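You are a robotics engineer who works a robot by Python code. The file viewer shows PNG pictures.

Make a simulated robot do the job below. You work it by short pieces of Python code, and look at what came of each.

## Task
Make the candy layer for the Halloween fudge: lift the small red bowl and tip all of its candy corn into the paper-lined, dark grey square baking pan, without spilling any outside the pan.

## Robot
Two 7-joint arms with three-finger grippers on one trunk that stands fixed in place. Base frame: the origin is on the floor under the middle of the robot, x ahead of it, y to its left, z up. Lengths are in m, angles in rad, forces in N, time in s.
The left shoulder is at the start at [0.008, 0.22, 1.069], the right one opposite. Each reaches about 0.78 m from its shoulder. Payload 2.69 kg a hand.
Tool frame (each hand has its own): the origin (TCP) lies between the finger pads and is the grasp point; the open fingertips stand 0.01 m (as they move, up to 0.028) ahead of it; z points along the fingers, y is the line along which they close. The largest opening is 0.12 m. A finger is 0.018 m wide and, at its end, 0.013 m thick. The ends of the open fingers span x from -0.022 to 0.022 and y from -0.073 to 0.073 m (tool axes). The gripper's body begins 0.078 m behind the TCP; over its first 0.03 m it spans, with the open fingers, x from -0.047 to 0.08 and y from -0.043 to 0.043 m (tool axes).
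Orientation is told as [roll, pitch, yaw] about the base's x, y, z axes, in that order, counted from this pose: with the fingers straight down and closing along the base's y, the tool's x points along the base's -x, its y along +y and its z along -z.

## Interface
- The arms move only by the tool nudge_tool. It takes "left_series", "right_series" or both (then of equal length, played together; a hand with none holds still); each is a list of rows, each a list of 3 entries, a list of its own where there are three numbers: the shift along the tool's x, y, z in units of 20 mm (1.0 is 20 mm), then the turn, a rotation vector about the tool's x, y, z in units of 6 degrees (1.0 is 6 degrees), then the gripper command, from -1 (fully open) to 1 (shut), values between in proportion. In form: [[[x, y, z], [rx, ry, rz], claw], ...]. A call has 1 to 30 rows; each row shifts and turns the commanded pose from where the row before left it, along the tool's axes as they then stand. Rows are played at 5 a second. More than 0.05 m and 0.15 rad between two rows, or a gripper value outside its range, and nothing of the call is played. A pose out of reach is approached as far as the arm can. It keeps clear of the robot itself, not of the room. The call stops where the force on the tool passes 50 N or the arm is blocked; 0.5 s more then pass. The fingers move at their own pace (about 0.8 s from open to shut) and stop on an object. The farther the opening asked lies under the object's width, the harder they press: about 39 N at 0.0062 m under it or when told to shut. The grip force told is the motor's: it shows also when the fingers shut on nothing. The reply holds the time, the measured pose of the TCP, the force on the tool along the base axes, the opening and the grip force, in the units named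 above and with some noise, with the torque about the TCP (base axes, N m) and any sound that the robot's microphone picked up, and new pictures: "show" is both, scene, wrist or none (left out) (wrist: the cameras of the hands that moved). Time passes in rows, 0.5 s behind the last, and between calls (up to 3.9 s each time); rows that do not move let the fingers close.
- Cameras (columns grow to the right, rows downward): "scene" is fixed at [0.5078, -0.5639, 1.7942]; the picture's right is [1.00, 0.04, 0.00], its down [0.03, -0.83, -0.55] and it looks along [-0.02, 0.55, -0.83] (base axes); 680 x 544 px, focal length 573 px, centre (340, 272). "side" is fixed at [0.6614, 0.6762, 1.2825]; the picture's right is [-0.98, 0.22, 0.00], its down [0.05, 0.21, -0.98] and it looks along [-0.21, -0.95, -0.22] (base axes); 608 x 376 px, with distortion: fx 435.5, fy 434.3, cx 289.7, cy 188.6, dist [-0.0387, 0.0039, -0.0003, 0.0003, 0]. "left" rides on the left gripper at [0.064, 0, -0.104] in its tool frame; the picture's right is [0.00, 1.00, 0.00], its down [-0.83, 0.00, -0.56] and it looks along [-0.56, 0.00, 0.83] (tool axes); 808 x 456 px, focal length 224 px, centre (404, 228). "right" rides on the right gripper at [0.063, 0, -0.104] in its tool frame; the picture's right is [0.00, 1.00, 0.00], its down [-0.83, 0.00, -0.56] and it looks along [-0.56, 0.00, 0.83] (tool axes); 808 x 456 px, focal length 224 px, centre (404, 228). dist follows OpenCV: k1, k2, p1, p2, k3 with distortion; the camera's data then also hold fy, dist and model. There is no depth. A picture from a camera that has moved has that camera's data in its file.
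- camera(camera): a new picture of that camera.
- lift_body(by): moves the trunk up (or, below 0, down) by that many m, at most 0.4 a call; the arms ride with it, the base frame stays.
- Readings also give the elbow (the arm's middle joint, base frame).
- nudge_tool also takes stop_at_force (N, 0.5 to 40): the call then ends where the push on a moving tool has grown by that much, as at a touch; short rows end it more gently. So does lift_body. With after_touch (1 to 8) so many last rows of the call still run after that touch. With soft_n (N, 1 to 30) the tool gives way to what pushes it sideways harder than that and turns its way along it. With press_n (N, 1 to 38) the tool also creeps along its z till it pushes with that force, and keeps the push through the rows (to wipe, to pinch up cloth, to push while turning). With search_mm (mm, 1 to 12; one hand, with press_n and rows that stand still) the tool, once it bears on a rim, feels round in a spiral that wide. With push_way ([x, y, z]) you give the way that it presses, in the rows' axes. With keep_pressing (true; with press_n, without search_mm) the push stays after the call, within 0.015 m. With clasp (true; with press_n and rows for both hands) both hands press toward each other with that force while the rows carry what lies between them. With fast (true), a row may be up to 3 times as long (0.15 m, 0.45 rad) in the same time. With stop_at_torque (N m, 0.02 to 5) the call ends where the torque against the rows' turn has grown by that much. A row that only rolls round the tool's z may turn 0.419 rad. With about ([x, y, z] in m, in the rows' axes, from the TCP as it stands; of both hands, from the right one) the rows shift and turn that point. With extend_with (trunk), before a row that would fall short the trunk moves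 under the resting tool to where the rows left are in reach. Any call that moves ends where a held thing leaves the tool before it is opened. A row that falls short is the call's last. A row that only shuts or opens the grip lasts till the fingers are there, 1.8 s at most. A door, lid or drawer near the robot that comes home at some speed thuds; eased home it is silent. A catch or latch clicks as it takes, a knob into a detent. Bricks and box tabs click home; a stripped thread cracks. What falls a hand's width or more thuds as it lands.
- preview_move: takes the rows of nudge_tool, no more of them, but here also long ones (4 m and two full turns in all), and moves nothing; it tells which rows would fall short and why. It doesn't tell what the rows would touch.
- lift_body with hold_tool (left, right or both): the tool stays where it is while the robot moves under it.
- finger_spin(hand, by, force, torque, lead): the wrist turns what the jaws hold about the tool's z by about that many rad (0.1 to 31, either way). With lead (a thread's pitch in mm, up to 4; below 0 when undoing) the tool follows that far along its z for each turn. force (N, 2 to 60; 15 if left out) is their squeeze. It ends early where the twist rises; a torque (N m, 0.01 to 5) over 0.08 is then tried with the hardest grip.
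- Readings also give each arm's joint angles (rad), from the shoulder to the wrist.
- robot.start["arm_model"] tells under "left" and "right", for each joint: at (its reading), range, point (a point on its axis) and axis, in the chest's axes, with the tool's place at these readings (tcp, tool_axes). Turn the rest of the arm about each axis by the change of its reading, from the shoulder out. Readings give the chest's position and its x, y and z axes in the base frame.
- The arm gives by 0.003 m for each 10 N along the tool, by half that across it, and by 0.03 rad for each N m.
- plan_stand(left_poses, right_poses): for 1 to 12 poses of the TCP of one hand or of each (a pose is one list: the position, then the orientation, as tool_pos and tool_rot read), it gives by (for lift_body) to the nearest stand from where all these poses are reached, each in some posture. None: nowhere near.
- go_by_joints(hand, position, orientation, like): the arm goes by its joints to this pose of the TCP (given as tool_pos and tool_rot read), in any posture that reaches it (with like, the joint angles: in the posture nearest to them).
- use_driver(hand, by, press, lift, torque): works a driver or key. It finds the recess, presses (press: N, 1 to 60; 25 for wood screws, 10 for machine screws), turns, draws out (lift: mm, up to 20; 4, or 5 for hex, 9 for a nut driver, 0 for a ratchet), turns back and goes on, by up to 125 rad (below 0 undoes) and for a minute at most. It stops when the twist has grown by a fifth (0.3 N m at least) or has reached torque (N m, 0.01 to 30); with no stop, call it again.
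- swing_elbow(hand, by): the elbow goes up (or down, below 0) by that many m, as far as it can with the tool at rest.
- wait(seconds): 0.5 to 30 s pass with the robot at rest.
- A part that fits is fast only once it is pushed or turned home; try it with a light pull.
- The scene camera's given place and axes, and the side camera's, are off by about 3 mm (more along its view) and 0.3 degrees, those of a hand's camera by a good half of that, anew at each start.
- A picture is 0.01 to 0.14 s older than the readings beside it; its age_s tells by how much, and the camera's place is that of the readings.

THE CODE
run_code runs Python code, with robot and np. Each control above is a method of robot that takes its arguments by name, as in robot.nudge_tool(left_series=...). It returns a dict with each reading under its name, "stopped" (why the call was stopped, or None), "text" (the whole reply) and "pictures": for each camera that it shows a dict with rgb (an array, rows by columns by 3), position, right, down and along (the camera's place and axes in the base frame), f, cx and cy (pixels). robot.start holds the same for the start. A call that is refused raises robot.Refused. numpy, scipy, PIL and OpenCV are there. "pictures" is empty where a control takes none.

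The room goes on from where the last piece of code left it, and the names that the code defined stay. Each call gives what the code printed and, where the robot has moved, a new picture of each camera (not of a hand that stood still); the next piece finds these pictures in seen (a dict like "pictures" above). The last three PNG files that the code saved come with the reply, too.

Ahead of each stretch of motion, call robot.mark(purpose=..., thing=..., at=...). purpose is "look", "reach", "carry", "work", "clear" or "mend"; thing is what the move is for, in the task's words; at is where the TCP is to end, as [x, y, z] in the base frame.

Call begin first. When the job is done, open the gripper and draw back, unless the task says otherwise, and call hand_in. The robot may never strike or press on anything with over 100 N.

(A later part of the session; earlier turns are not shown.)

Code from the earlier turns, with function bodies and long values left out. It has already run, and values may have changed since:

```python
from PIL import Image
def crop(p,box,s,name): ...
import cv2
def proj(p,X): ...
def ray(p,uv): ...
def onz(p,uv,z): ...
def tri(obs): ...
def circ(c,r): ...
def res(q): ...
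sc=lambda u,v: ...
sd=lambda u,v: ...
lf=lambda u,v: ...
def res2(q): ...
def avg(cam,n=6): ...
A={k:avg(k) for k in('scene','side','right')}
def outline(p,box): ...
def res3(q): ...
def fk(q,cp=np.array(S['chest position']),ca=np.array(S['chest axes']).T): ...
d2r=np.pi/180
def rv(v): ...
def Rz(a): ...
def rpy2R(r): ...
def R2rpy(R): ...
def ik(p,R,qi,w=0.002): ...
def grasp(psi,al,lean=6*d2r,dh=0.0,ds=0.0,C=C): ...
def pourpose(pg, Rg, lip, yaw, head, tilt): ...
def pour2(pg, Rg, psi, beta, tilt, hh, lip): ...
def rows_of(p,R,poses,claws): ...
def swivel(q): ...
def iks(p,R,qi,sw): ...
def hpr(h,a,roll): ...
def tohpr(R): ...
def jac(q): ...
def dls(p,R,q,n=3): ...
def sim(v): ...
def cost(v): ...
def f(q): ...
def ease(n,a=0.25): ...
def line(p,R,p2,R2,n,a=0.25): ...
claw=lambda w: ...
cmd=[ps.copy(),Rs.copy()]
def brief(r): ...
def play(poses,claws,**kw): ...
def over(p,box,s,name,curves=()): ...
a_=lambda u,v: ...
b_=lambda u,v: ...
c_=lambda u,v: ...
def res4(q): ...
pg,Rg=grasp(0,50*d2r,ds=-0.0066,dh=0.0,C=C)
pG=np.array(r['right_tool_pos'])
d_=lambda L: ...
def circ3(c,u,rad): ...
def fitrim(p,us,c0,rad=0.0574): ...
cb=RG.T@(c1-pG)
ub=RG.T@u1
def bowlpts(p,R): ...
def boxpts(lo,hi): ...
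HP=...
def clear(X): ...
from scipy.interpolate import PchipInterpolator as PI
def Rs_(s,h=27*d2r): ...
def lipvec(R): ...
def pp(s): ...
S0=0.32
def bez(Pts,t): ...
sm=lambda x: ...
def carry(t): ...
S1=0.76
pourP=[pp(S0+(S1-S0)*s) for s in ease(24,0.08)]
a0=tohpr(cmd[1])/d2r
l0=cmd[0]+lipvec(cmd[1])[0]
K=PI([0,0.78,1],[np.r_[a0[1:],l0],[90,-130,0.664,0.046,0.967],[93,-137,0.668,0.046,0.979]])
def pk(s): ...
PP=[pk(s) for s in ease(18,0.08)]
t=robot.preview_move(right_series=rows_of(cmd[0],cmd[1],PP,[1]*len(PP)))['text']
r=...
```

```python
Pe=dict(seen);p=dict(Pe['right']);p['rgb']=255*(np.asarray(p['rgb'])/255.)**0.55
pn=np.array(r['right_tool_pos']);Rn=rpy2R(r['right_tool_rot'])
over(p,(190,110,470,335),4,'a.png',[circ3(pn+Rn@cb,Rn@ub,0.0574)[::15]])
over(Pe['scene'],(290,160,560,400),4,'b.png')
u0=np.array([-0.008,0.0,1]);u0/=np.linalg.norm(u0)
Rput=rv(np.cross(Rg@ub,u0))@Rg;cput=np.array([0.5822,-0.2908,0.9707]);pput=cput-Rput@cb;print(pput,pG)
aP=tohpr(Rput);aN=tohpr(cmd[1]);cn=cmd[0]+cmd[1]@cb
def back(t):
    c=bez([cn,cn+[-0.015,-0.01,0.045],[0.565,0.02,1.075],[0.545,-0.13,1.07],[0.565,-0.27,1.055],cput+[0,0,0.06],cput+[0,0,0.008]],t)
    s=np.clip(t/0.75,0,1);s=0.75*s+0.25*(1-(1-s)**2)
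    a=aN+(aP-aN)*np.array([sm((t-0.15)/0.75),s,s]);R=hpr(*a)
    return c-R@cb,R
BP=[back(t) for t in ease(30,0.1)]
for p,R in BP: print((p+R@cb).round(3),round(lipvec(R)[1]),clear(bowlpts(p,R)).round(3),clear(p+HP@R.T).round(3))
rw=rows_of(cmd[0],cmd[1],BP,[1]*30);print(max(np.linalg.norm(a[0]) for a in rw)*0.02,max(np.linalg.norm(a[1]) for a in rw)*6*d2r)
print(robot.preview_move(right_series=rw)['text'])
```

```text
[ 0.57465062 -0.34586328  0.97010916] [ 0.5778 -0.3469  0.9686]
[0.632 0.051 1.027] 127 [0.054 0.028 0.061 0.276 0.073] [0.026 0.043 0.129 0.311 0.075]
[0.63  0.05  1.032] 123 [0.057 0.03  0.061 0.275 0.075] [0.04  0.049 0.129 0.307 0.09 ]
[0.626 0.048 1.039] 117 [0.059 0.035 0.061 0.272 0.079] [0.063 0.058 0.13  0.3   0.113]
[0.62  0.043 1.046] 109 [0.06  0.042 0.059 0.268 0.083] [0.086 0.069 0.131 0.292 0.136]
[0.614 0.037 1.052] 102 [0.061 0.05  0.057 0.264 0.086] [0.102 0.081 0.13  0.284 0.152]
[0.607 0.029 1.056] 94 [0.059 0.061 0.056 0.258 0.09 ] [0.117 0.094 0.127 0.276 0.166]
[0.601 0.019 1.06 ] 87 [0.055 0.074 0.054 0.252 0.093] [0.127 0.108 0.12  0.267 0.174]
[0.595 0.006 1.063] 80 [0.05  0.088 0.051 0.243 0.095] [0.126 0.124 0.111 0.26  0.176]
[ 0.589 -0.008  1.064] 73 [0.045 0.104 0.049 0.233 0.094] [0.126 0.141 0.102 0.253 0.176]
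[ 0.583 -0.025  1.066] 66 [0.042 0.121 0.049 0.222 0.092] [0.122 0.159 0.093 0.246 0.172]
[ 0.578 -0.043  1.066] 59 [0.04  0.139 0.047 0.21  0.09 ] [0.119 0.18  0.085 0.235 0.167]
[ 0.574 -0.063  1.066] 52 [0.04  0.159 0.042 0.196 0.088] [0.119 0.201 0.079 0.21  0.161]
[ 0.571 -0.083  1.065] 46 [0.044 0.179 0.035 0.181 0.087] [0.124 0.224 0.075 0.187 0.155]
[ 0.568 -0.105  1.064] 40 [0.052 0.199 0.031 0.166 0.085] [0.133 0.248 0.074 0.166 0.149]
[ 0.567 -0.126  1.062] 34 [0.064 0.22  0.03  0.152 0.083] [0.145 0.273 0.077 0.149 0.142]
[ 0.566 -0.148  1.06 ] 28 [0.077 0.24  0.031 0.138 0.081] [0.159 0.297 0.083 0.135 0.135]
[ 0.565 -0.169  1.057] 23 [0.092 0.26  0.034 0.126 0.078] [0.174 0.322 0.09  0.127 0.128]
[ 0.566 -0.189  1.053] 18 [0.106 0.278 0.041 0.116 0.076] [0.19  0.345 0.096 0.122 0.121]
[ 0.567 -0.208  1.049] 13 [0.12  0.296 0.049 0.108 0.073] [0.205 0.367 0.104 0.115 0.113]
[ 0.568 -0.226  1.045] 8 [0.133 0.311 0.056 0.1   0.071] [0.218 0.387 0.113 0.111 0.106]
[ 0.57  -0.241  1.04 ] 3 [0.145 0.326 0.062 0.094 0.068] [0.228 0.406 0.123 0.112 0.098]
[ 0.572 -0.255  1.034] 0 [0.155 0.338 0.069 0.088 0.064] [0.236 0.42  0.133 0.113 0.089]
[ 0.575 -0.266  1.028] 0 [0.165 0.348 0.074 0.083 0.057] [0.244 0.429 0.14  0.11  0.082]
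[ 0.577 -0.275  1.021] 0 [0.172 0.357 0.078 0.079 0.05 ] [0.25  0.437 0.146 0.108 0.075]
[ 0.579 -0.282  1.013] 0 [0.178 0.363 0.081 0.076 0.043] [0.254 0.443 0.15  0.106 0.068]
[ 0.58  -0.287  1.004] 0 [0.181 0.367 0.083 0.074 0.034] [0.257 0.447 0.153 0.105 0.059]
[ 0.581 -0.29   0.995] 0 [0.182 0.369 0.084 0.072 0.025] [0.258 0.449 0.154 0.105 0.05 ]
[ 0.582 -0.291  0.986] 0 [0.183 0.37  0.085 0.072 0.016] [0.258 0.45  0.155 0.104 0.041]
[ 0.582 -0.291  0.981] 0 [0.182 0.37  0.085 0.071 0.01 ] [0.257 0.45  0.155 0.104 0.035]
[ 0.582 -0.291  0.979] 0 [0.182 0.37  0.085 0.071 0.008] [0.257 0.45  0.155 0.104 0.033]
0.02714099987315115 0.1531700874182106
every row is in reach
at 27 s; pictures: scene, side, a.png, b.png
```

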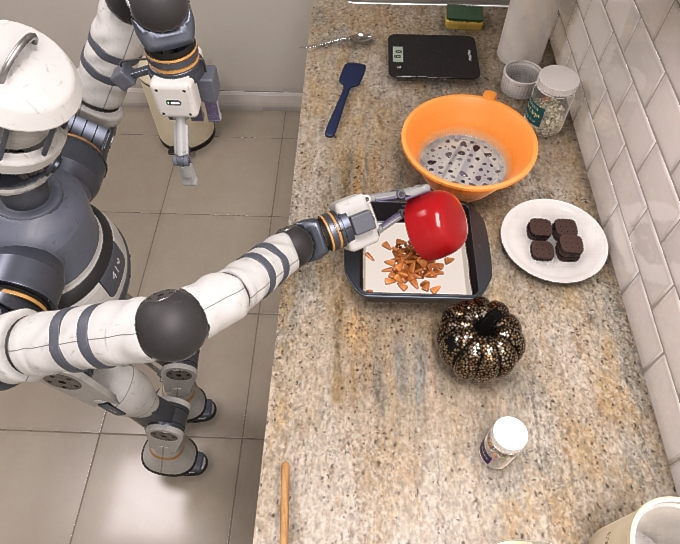

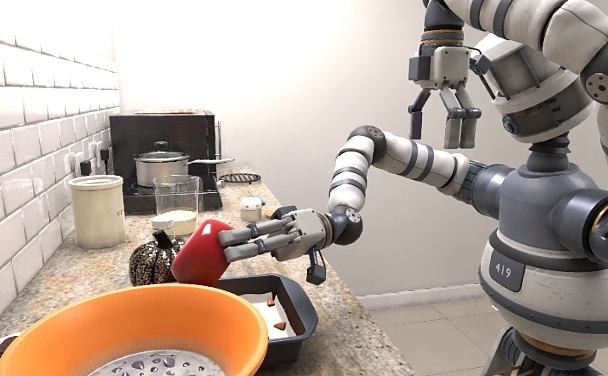

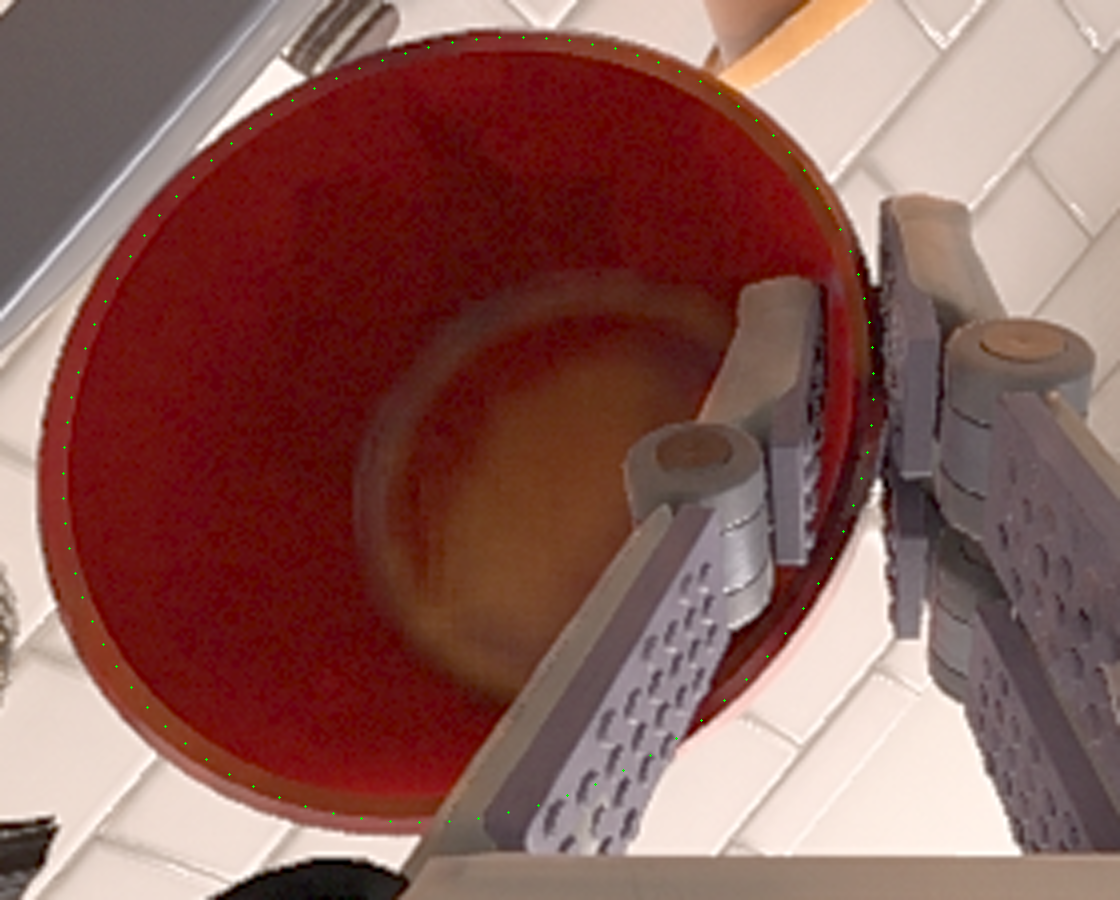

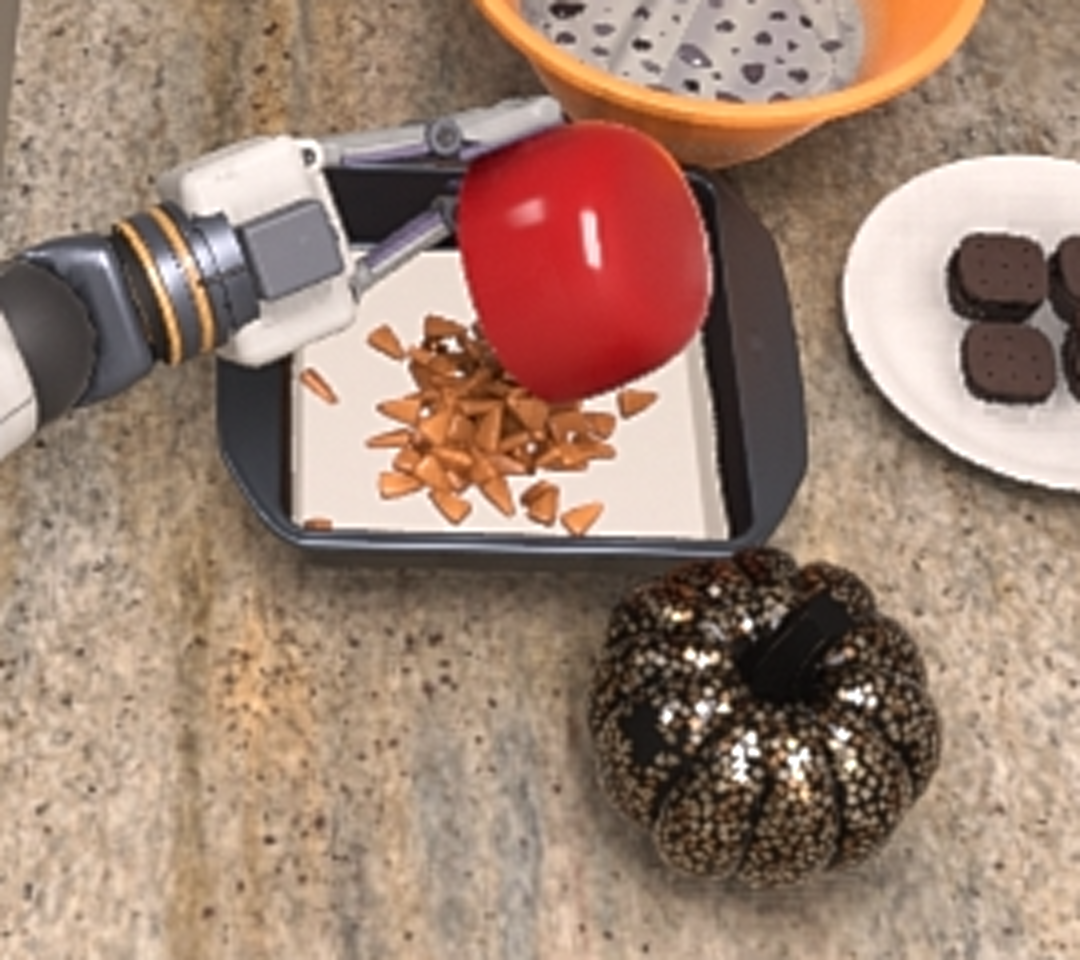

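```python
def back(t):
    c=bez([cn,cn+[-0.015,-0.01,0.045],[0.565,0.02,1.075],[0.545,-0.13,1.07],[0.565,-0.27,1.055],cput+[0,0,0.06],cput+[0,0,0.006]],t)
    s=np.clip(t/0.79,0,1);s=0.78*s+0.22*(1-(1-s)**2)
    a=aN+(aP-aN)*np.array([sm((t-0.15)/0.75),s,s]);R=hpr(*a)
    return c-R@cb,R
BP=[back(t) for t in ease(30,0.1)]
print(np.min([clear(bowlpts(*a)) for a in BP],0))
robot.mark(purpose='carry',thing='small red bowl',at=pput.round(3).tolist())
r=play(BP,1)
if not r['stopped']:
    r=play([(pput+[0,0,z],Rput) for z in (0.004,0.002,0.0005,-0.001,-0.002)],1,stop_at_force=2.5)
```

```text
[0.04100496 0.02818785 0.03013766 0.07144806 0.00642964]
{'stopped': None, 't': 33.2, 'right_tool_pos': [0.575, -0.3454, 0.9757], 'right_tool_rot': [-0.079, 0.849, 3.084], 'right_wrist_force': [0.5, -0.5, -1.8], 'right_wrist_torque': [-0.13, 0.0, 0.0], 'right_grip_width': 0.0084, 'right_finger_force': 38.8, 'right_joint angles': [2.285, 1.028, 0.972, 1.627, 1.323, 0.719, 0.78], 'right_elbow': [0.1614, -0.4587, 1.1448], "right joints allow a turn about the tool's z of": [2.269, -3.84], 'trunk travel left (down, up)': [-0.431, 0.007], 'chest position': [-0.0126, -0.0002, 1.0723], 'chest axes': [[0.9873, 0.0, -0.1588], [0.0, 1.0, 0.0001], [0.1588, -0.0001, 0.9873]]}
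err [ 0.0003  0.0005 -0.0004] [-0.003 -0.003  0.004]
{'stopped': "stopped in row 5 (right hand): the force on the tool changed by as much as was asked; the commanded pose now lies on the row's line, as far along as the tool got", 't': 35.0, 'right_tool_pos': [0.5735, -0.3451, 0.97], 'right_tool_rot': [-0.083, 0.851, 3.081], 'right_wrist_force': [0.3, 0.3, 0.9], 'right_wrist_torque': [0.04, -0.06, -0.04], 'right_grip_width': 0.0084, 'right_finger_force': 38.7, 'right_joint angles': [2.274, 1.035, 0.967, 1.635, 1.302, 0.703, 0.801], 'right_elbow': [0.1581, -0.4614, 1.145], "right joints allow a turn about the tool's z of": [2.269, -3.84], 'trunk travel left (down, up)': [-0.432, 0.006], 'chest position': [-0.0128, -0.0001, 1.0723], 'chest axes': [[0.9873, 0.0, -0.1586], [0.0, 1.0, 0.0], [0.1586, 0.0, 0.9873]], 'stopped in row 5 (right hand)': "the force on the tool changed by as much as was asked; the commanded pose now lies on the row's line, as far along as the tool got"}
err [-0.0012  0.0008  0.0019] [-0.001 -0.006  0.004]
at 35 s; pictures: scene, right, side
```

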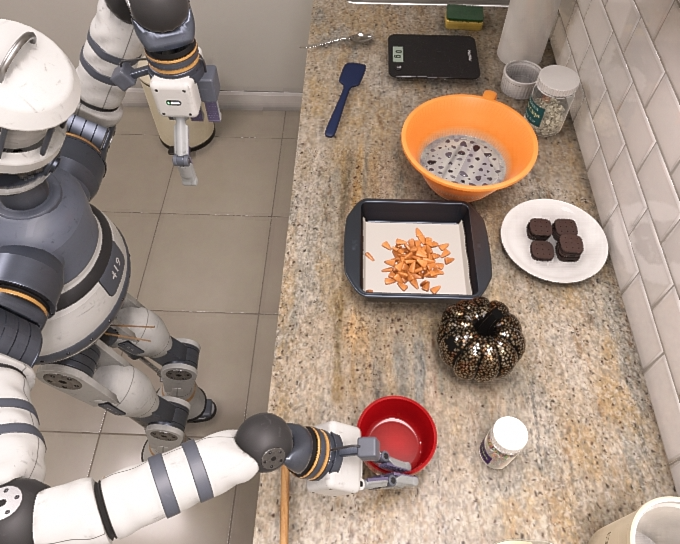

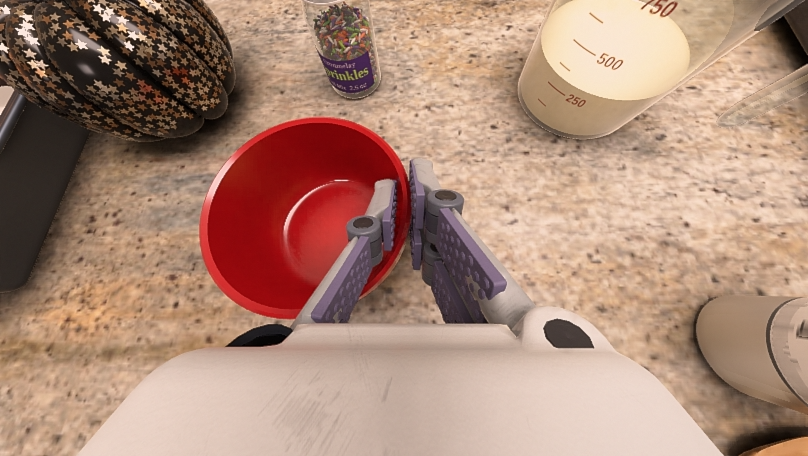

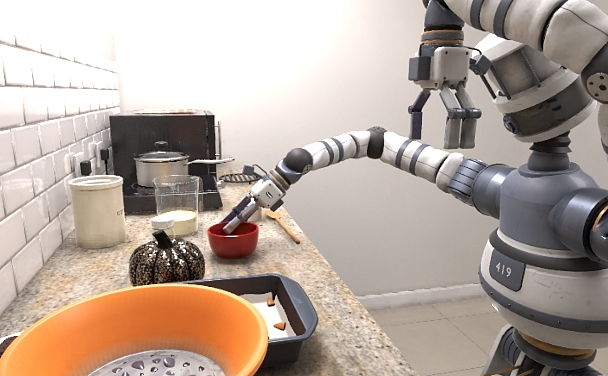

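```python
p0,R0_=cmd[0].copy(),cmd[1].copy();pend=p0+[-0.09,-0.005,0.15]
ret=[(bez([p0,p0+[-0.02,-0.004,0.07],pend],t),R0_) for t in ease(11,0.3)]
cl=[claw(0.03) if a[0][2]-p0[2]<0.05 else -1 for a in ret]
t=robot.preview_move(right_series=rows_of(p0,R0_,ret,cl))['text'];print(t)
if 'every row' in t:
    robot.mark(purpose='clear',thing='small red bowl',at=pend.round(3).tolist())
    r=play([(p0,R0_)]*2+ret,[claw(0.03)]*2+cl)
    F={k:robot.camera(camera=k)['pictures'][k] for k in('scene','left','side')}
    over(F['scene'],(270,160,560,500),3,'a.png')
    over(F['left'],(290,165,520,330),5,'b.png')
    df=np.abs(cv2.GaussianBlur(np.asarray(F['scene']['rgb'],np.float32)-A['scene']['rgb'].astype(np.float32),(3,3),0))
    Image.fromarray(np.clip(df*4,0,255).astype(np.uint8)).resize((1360,1088)).save('c.png')
```

```text
every row is in reach
{'stopped': None, 't': 38.4, 'right_tool_pos': [0.4844, -0.3484, 1.1199], 'right_tool_rot': [-0.084, 0.846, 3.081], 'right_wrist_force': [-1.1, 0.0, 0.1], 'right_wrist_torque': [0.0, 0.05, 0.03], 'right_grip_width': 0.1201, 'right_finger_force': 0.0, 'right_joint angles': [2.681, 1.176, 1.079, 1.799, 1.55, 1.152, 0.653], 'right_elbow': [0.0968, -0.4797, 1.1738], "right joints allow a turn about the tool's z of": [2.269, -3.665], 'trunk travel left (down, up)': [-0.432, 0.006], 'chest position': [-0.0128, -0.0001, 1.0723], 'chest axes': [[0.9873, 0.0, -0.1587], [0.0, 1.0, 0.0], [0.1587, 0.0, 0.9873]]}
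err [ 0.0009  0.0017 -0.0001] [0.001 0.005 0.001]
at 38 s; pictures: scene, right, side, a.png, b.png, c.png
```

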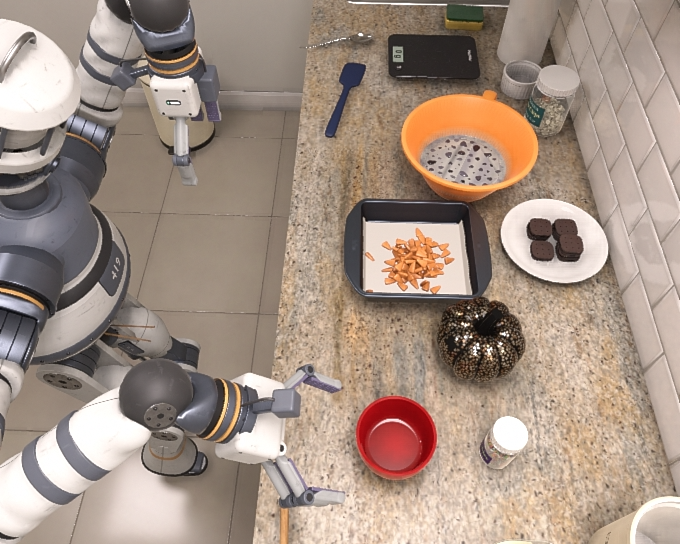

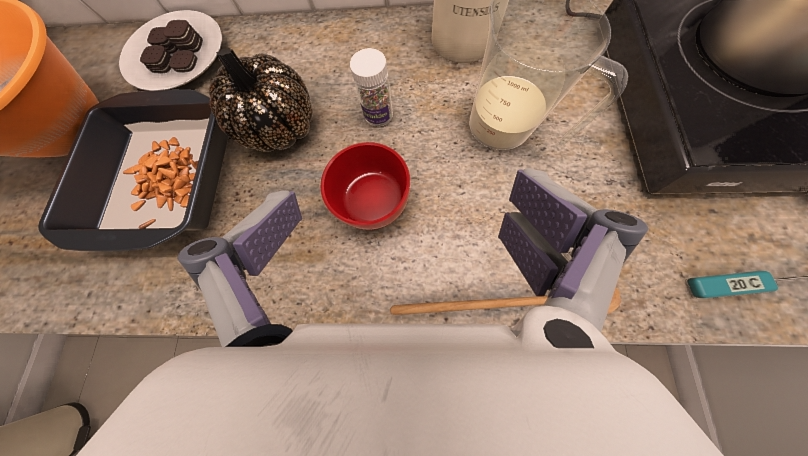

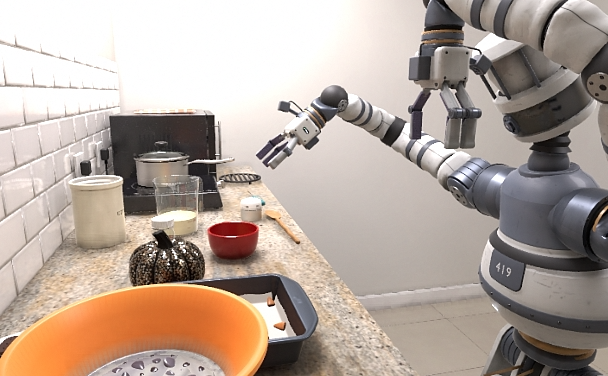

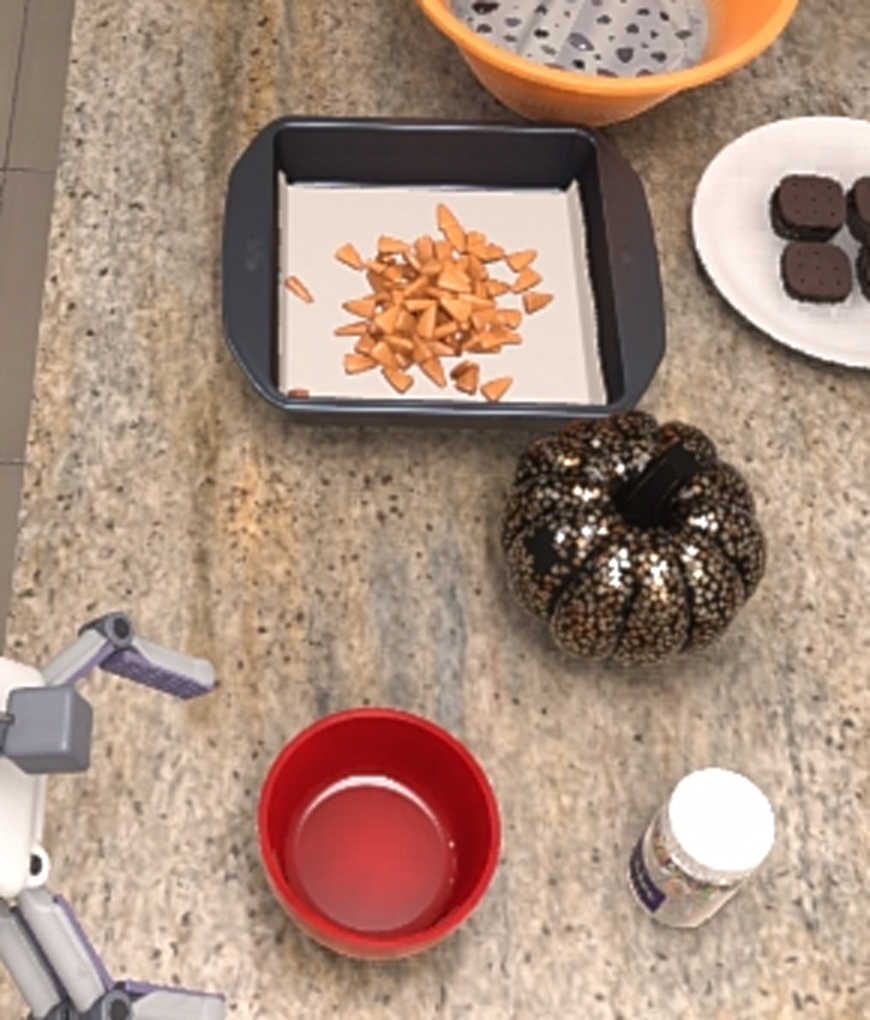

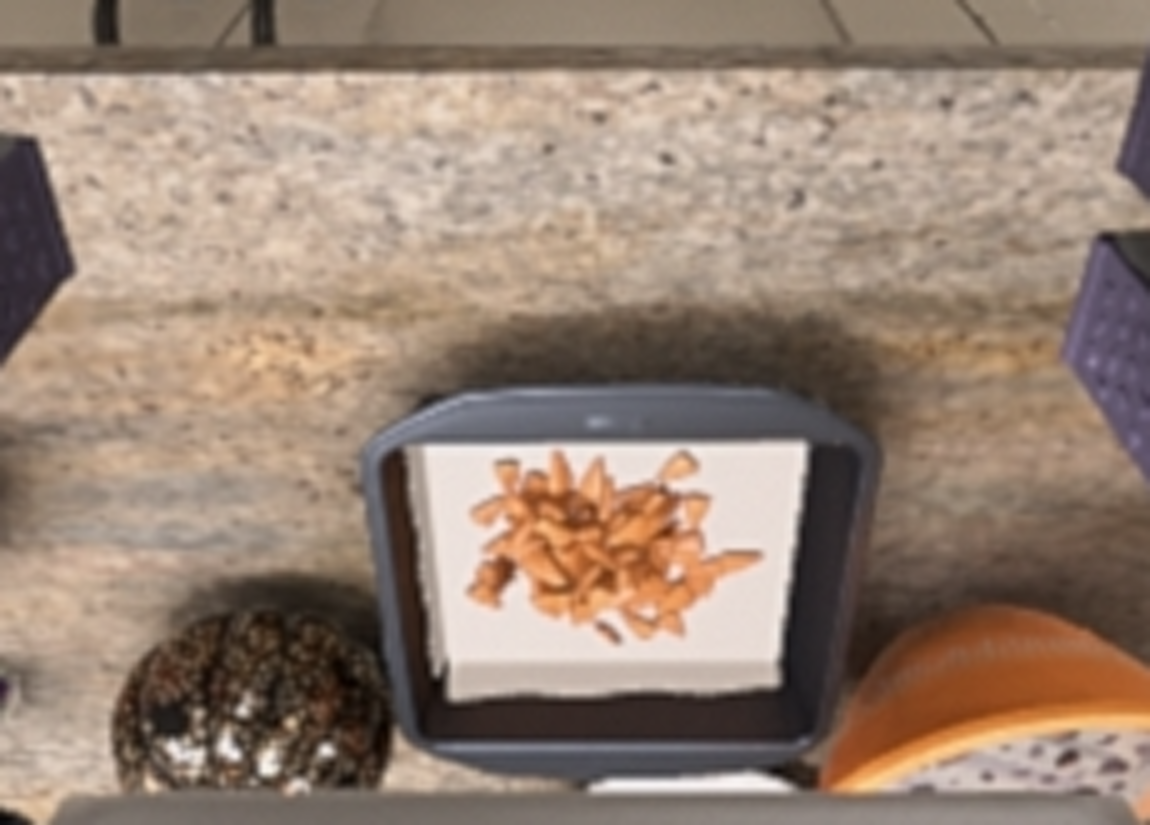

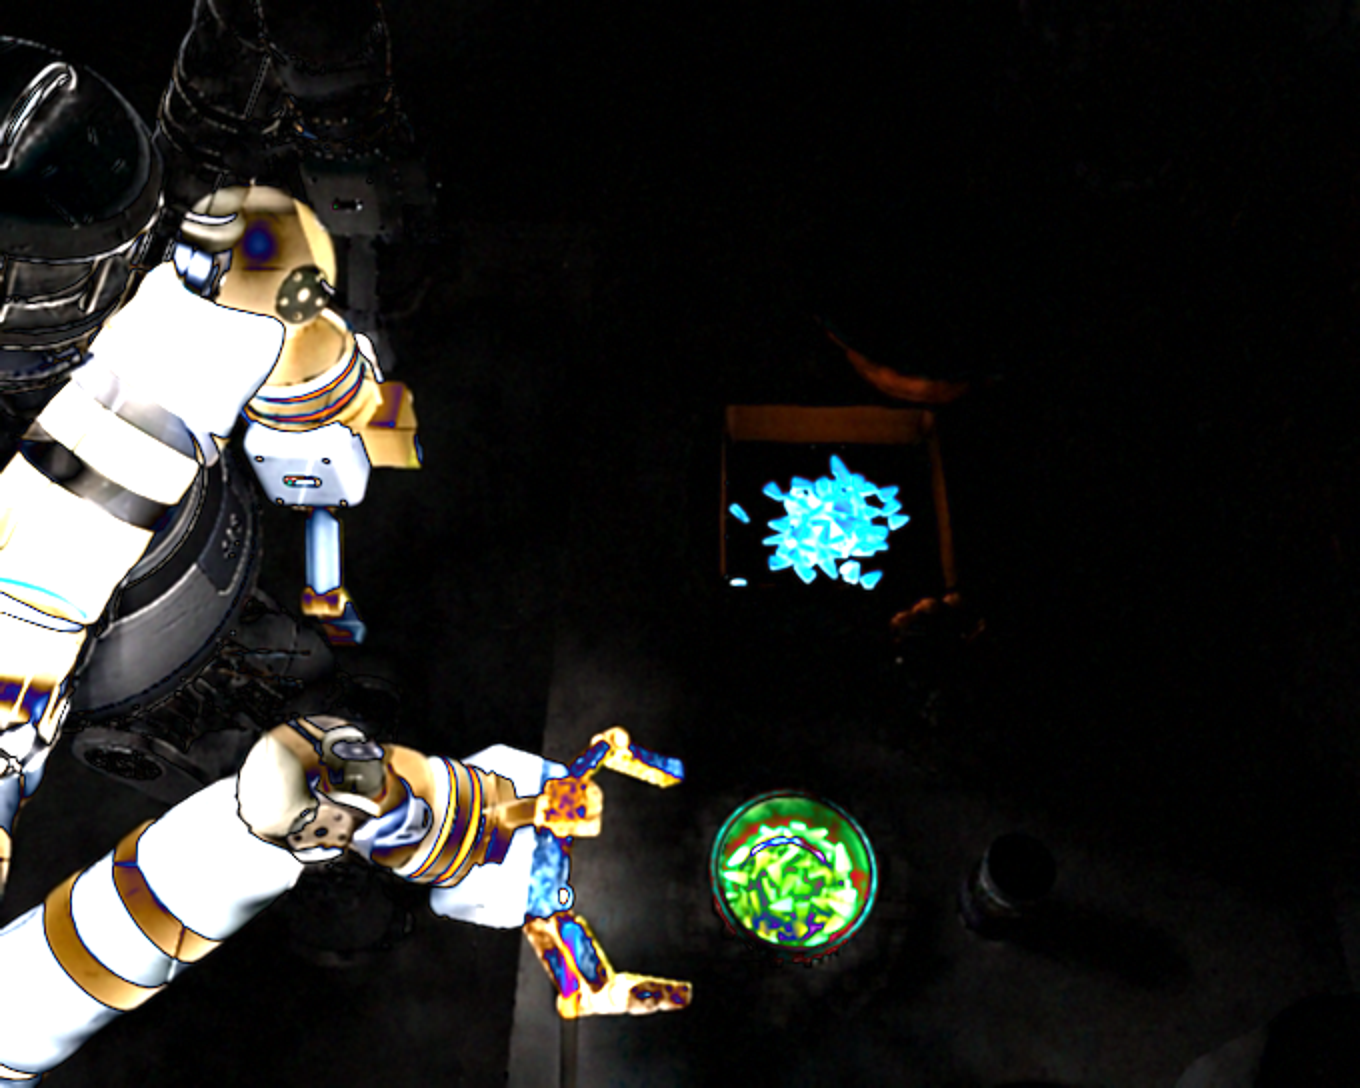

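Request:
hand_in()

```text
Handed in.
```

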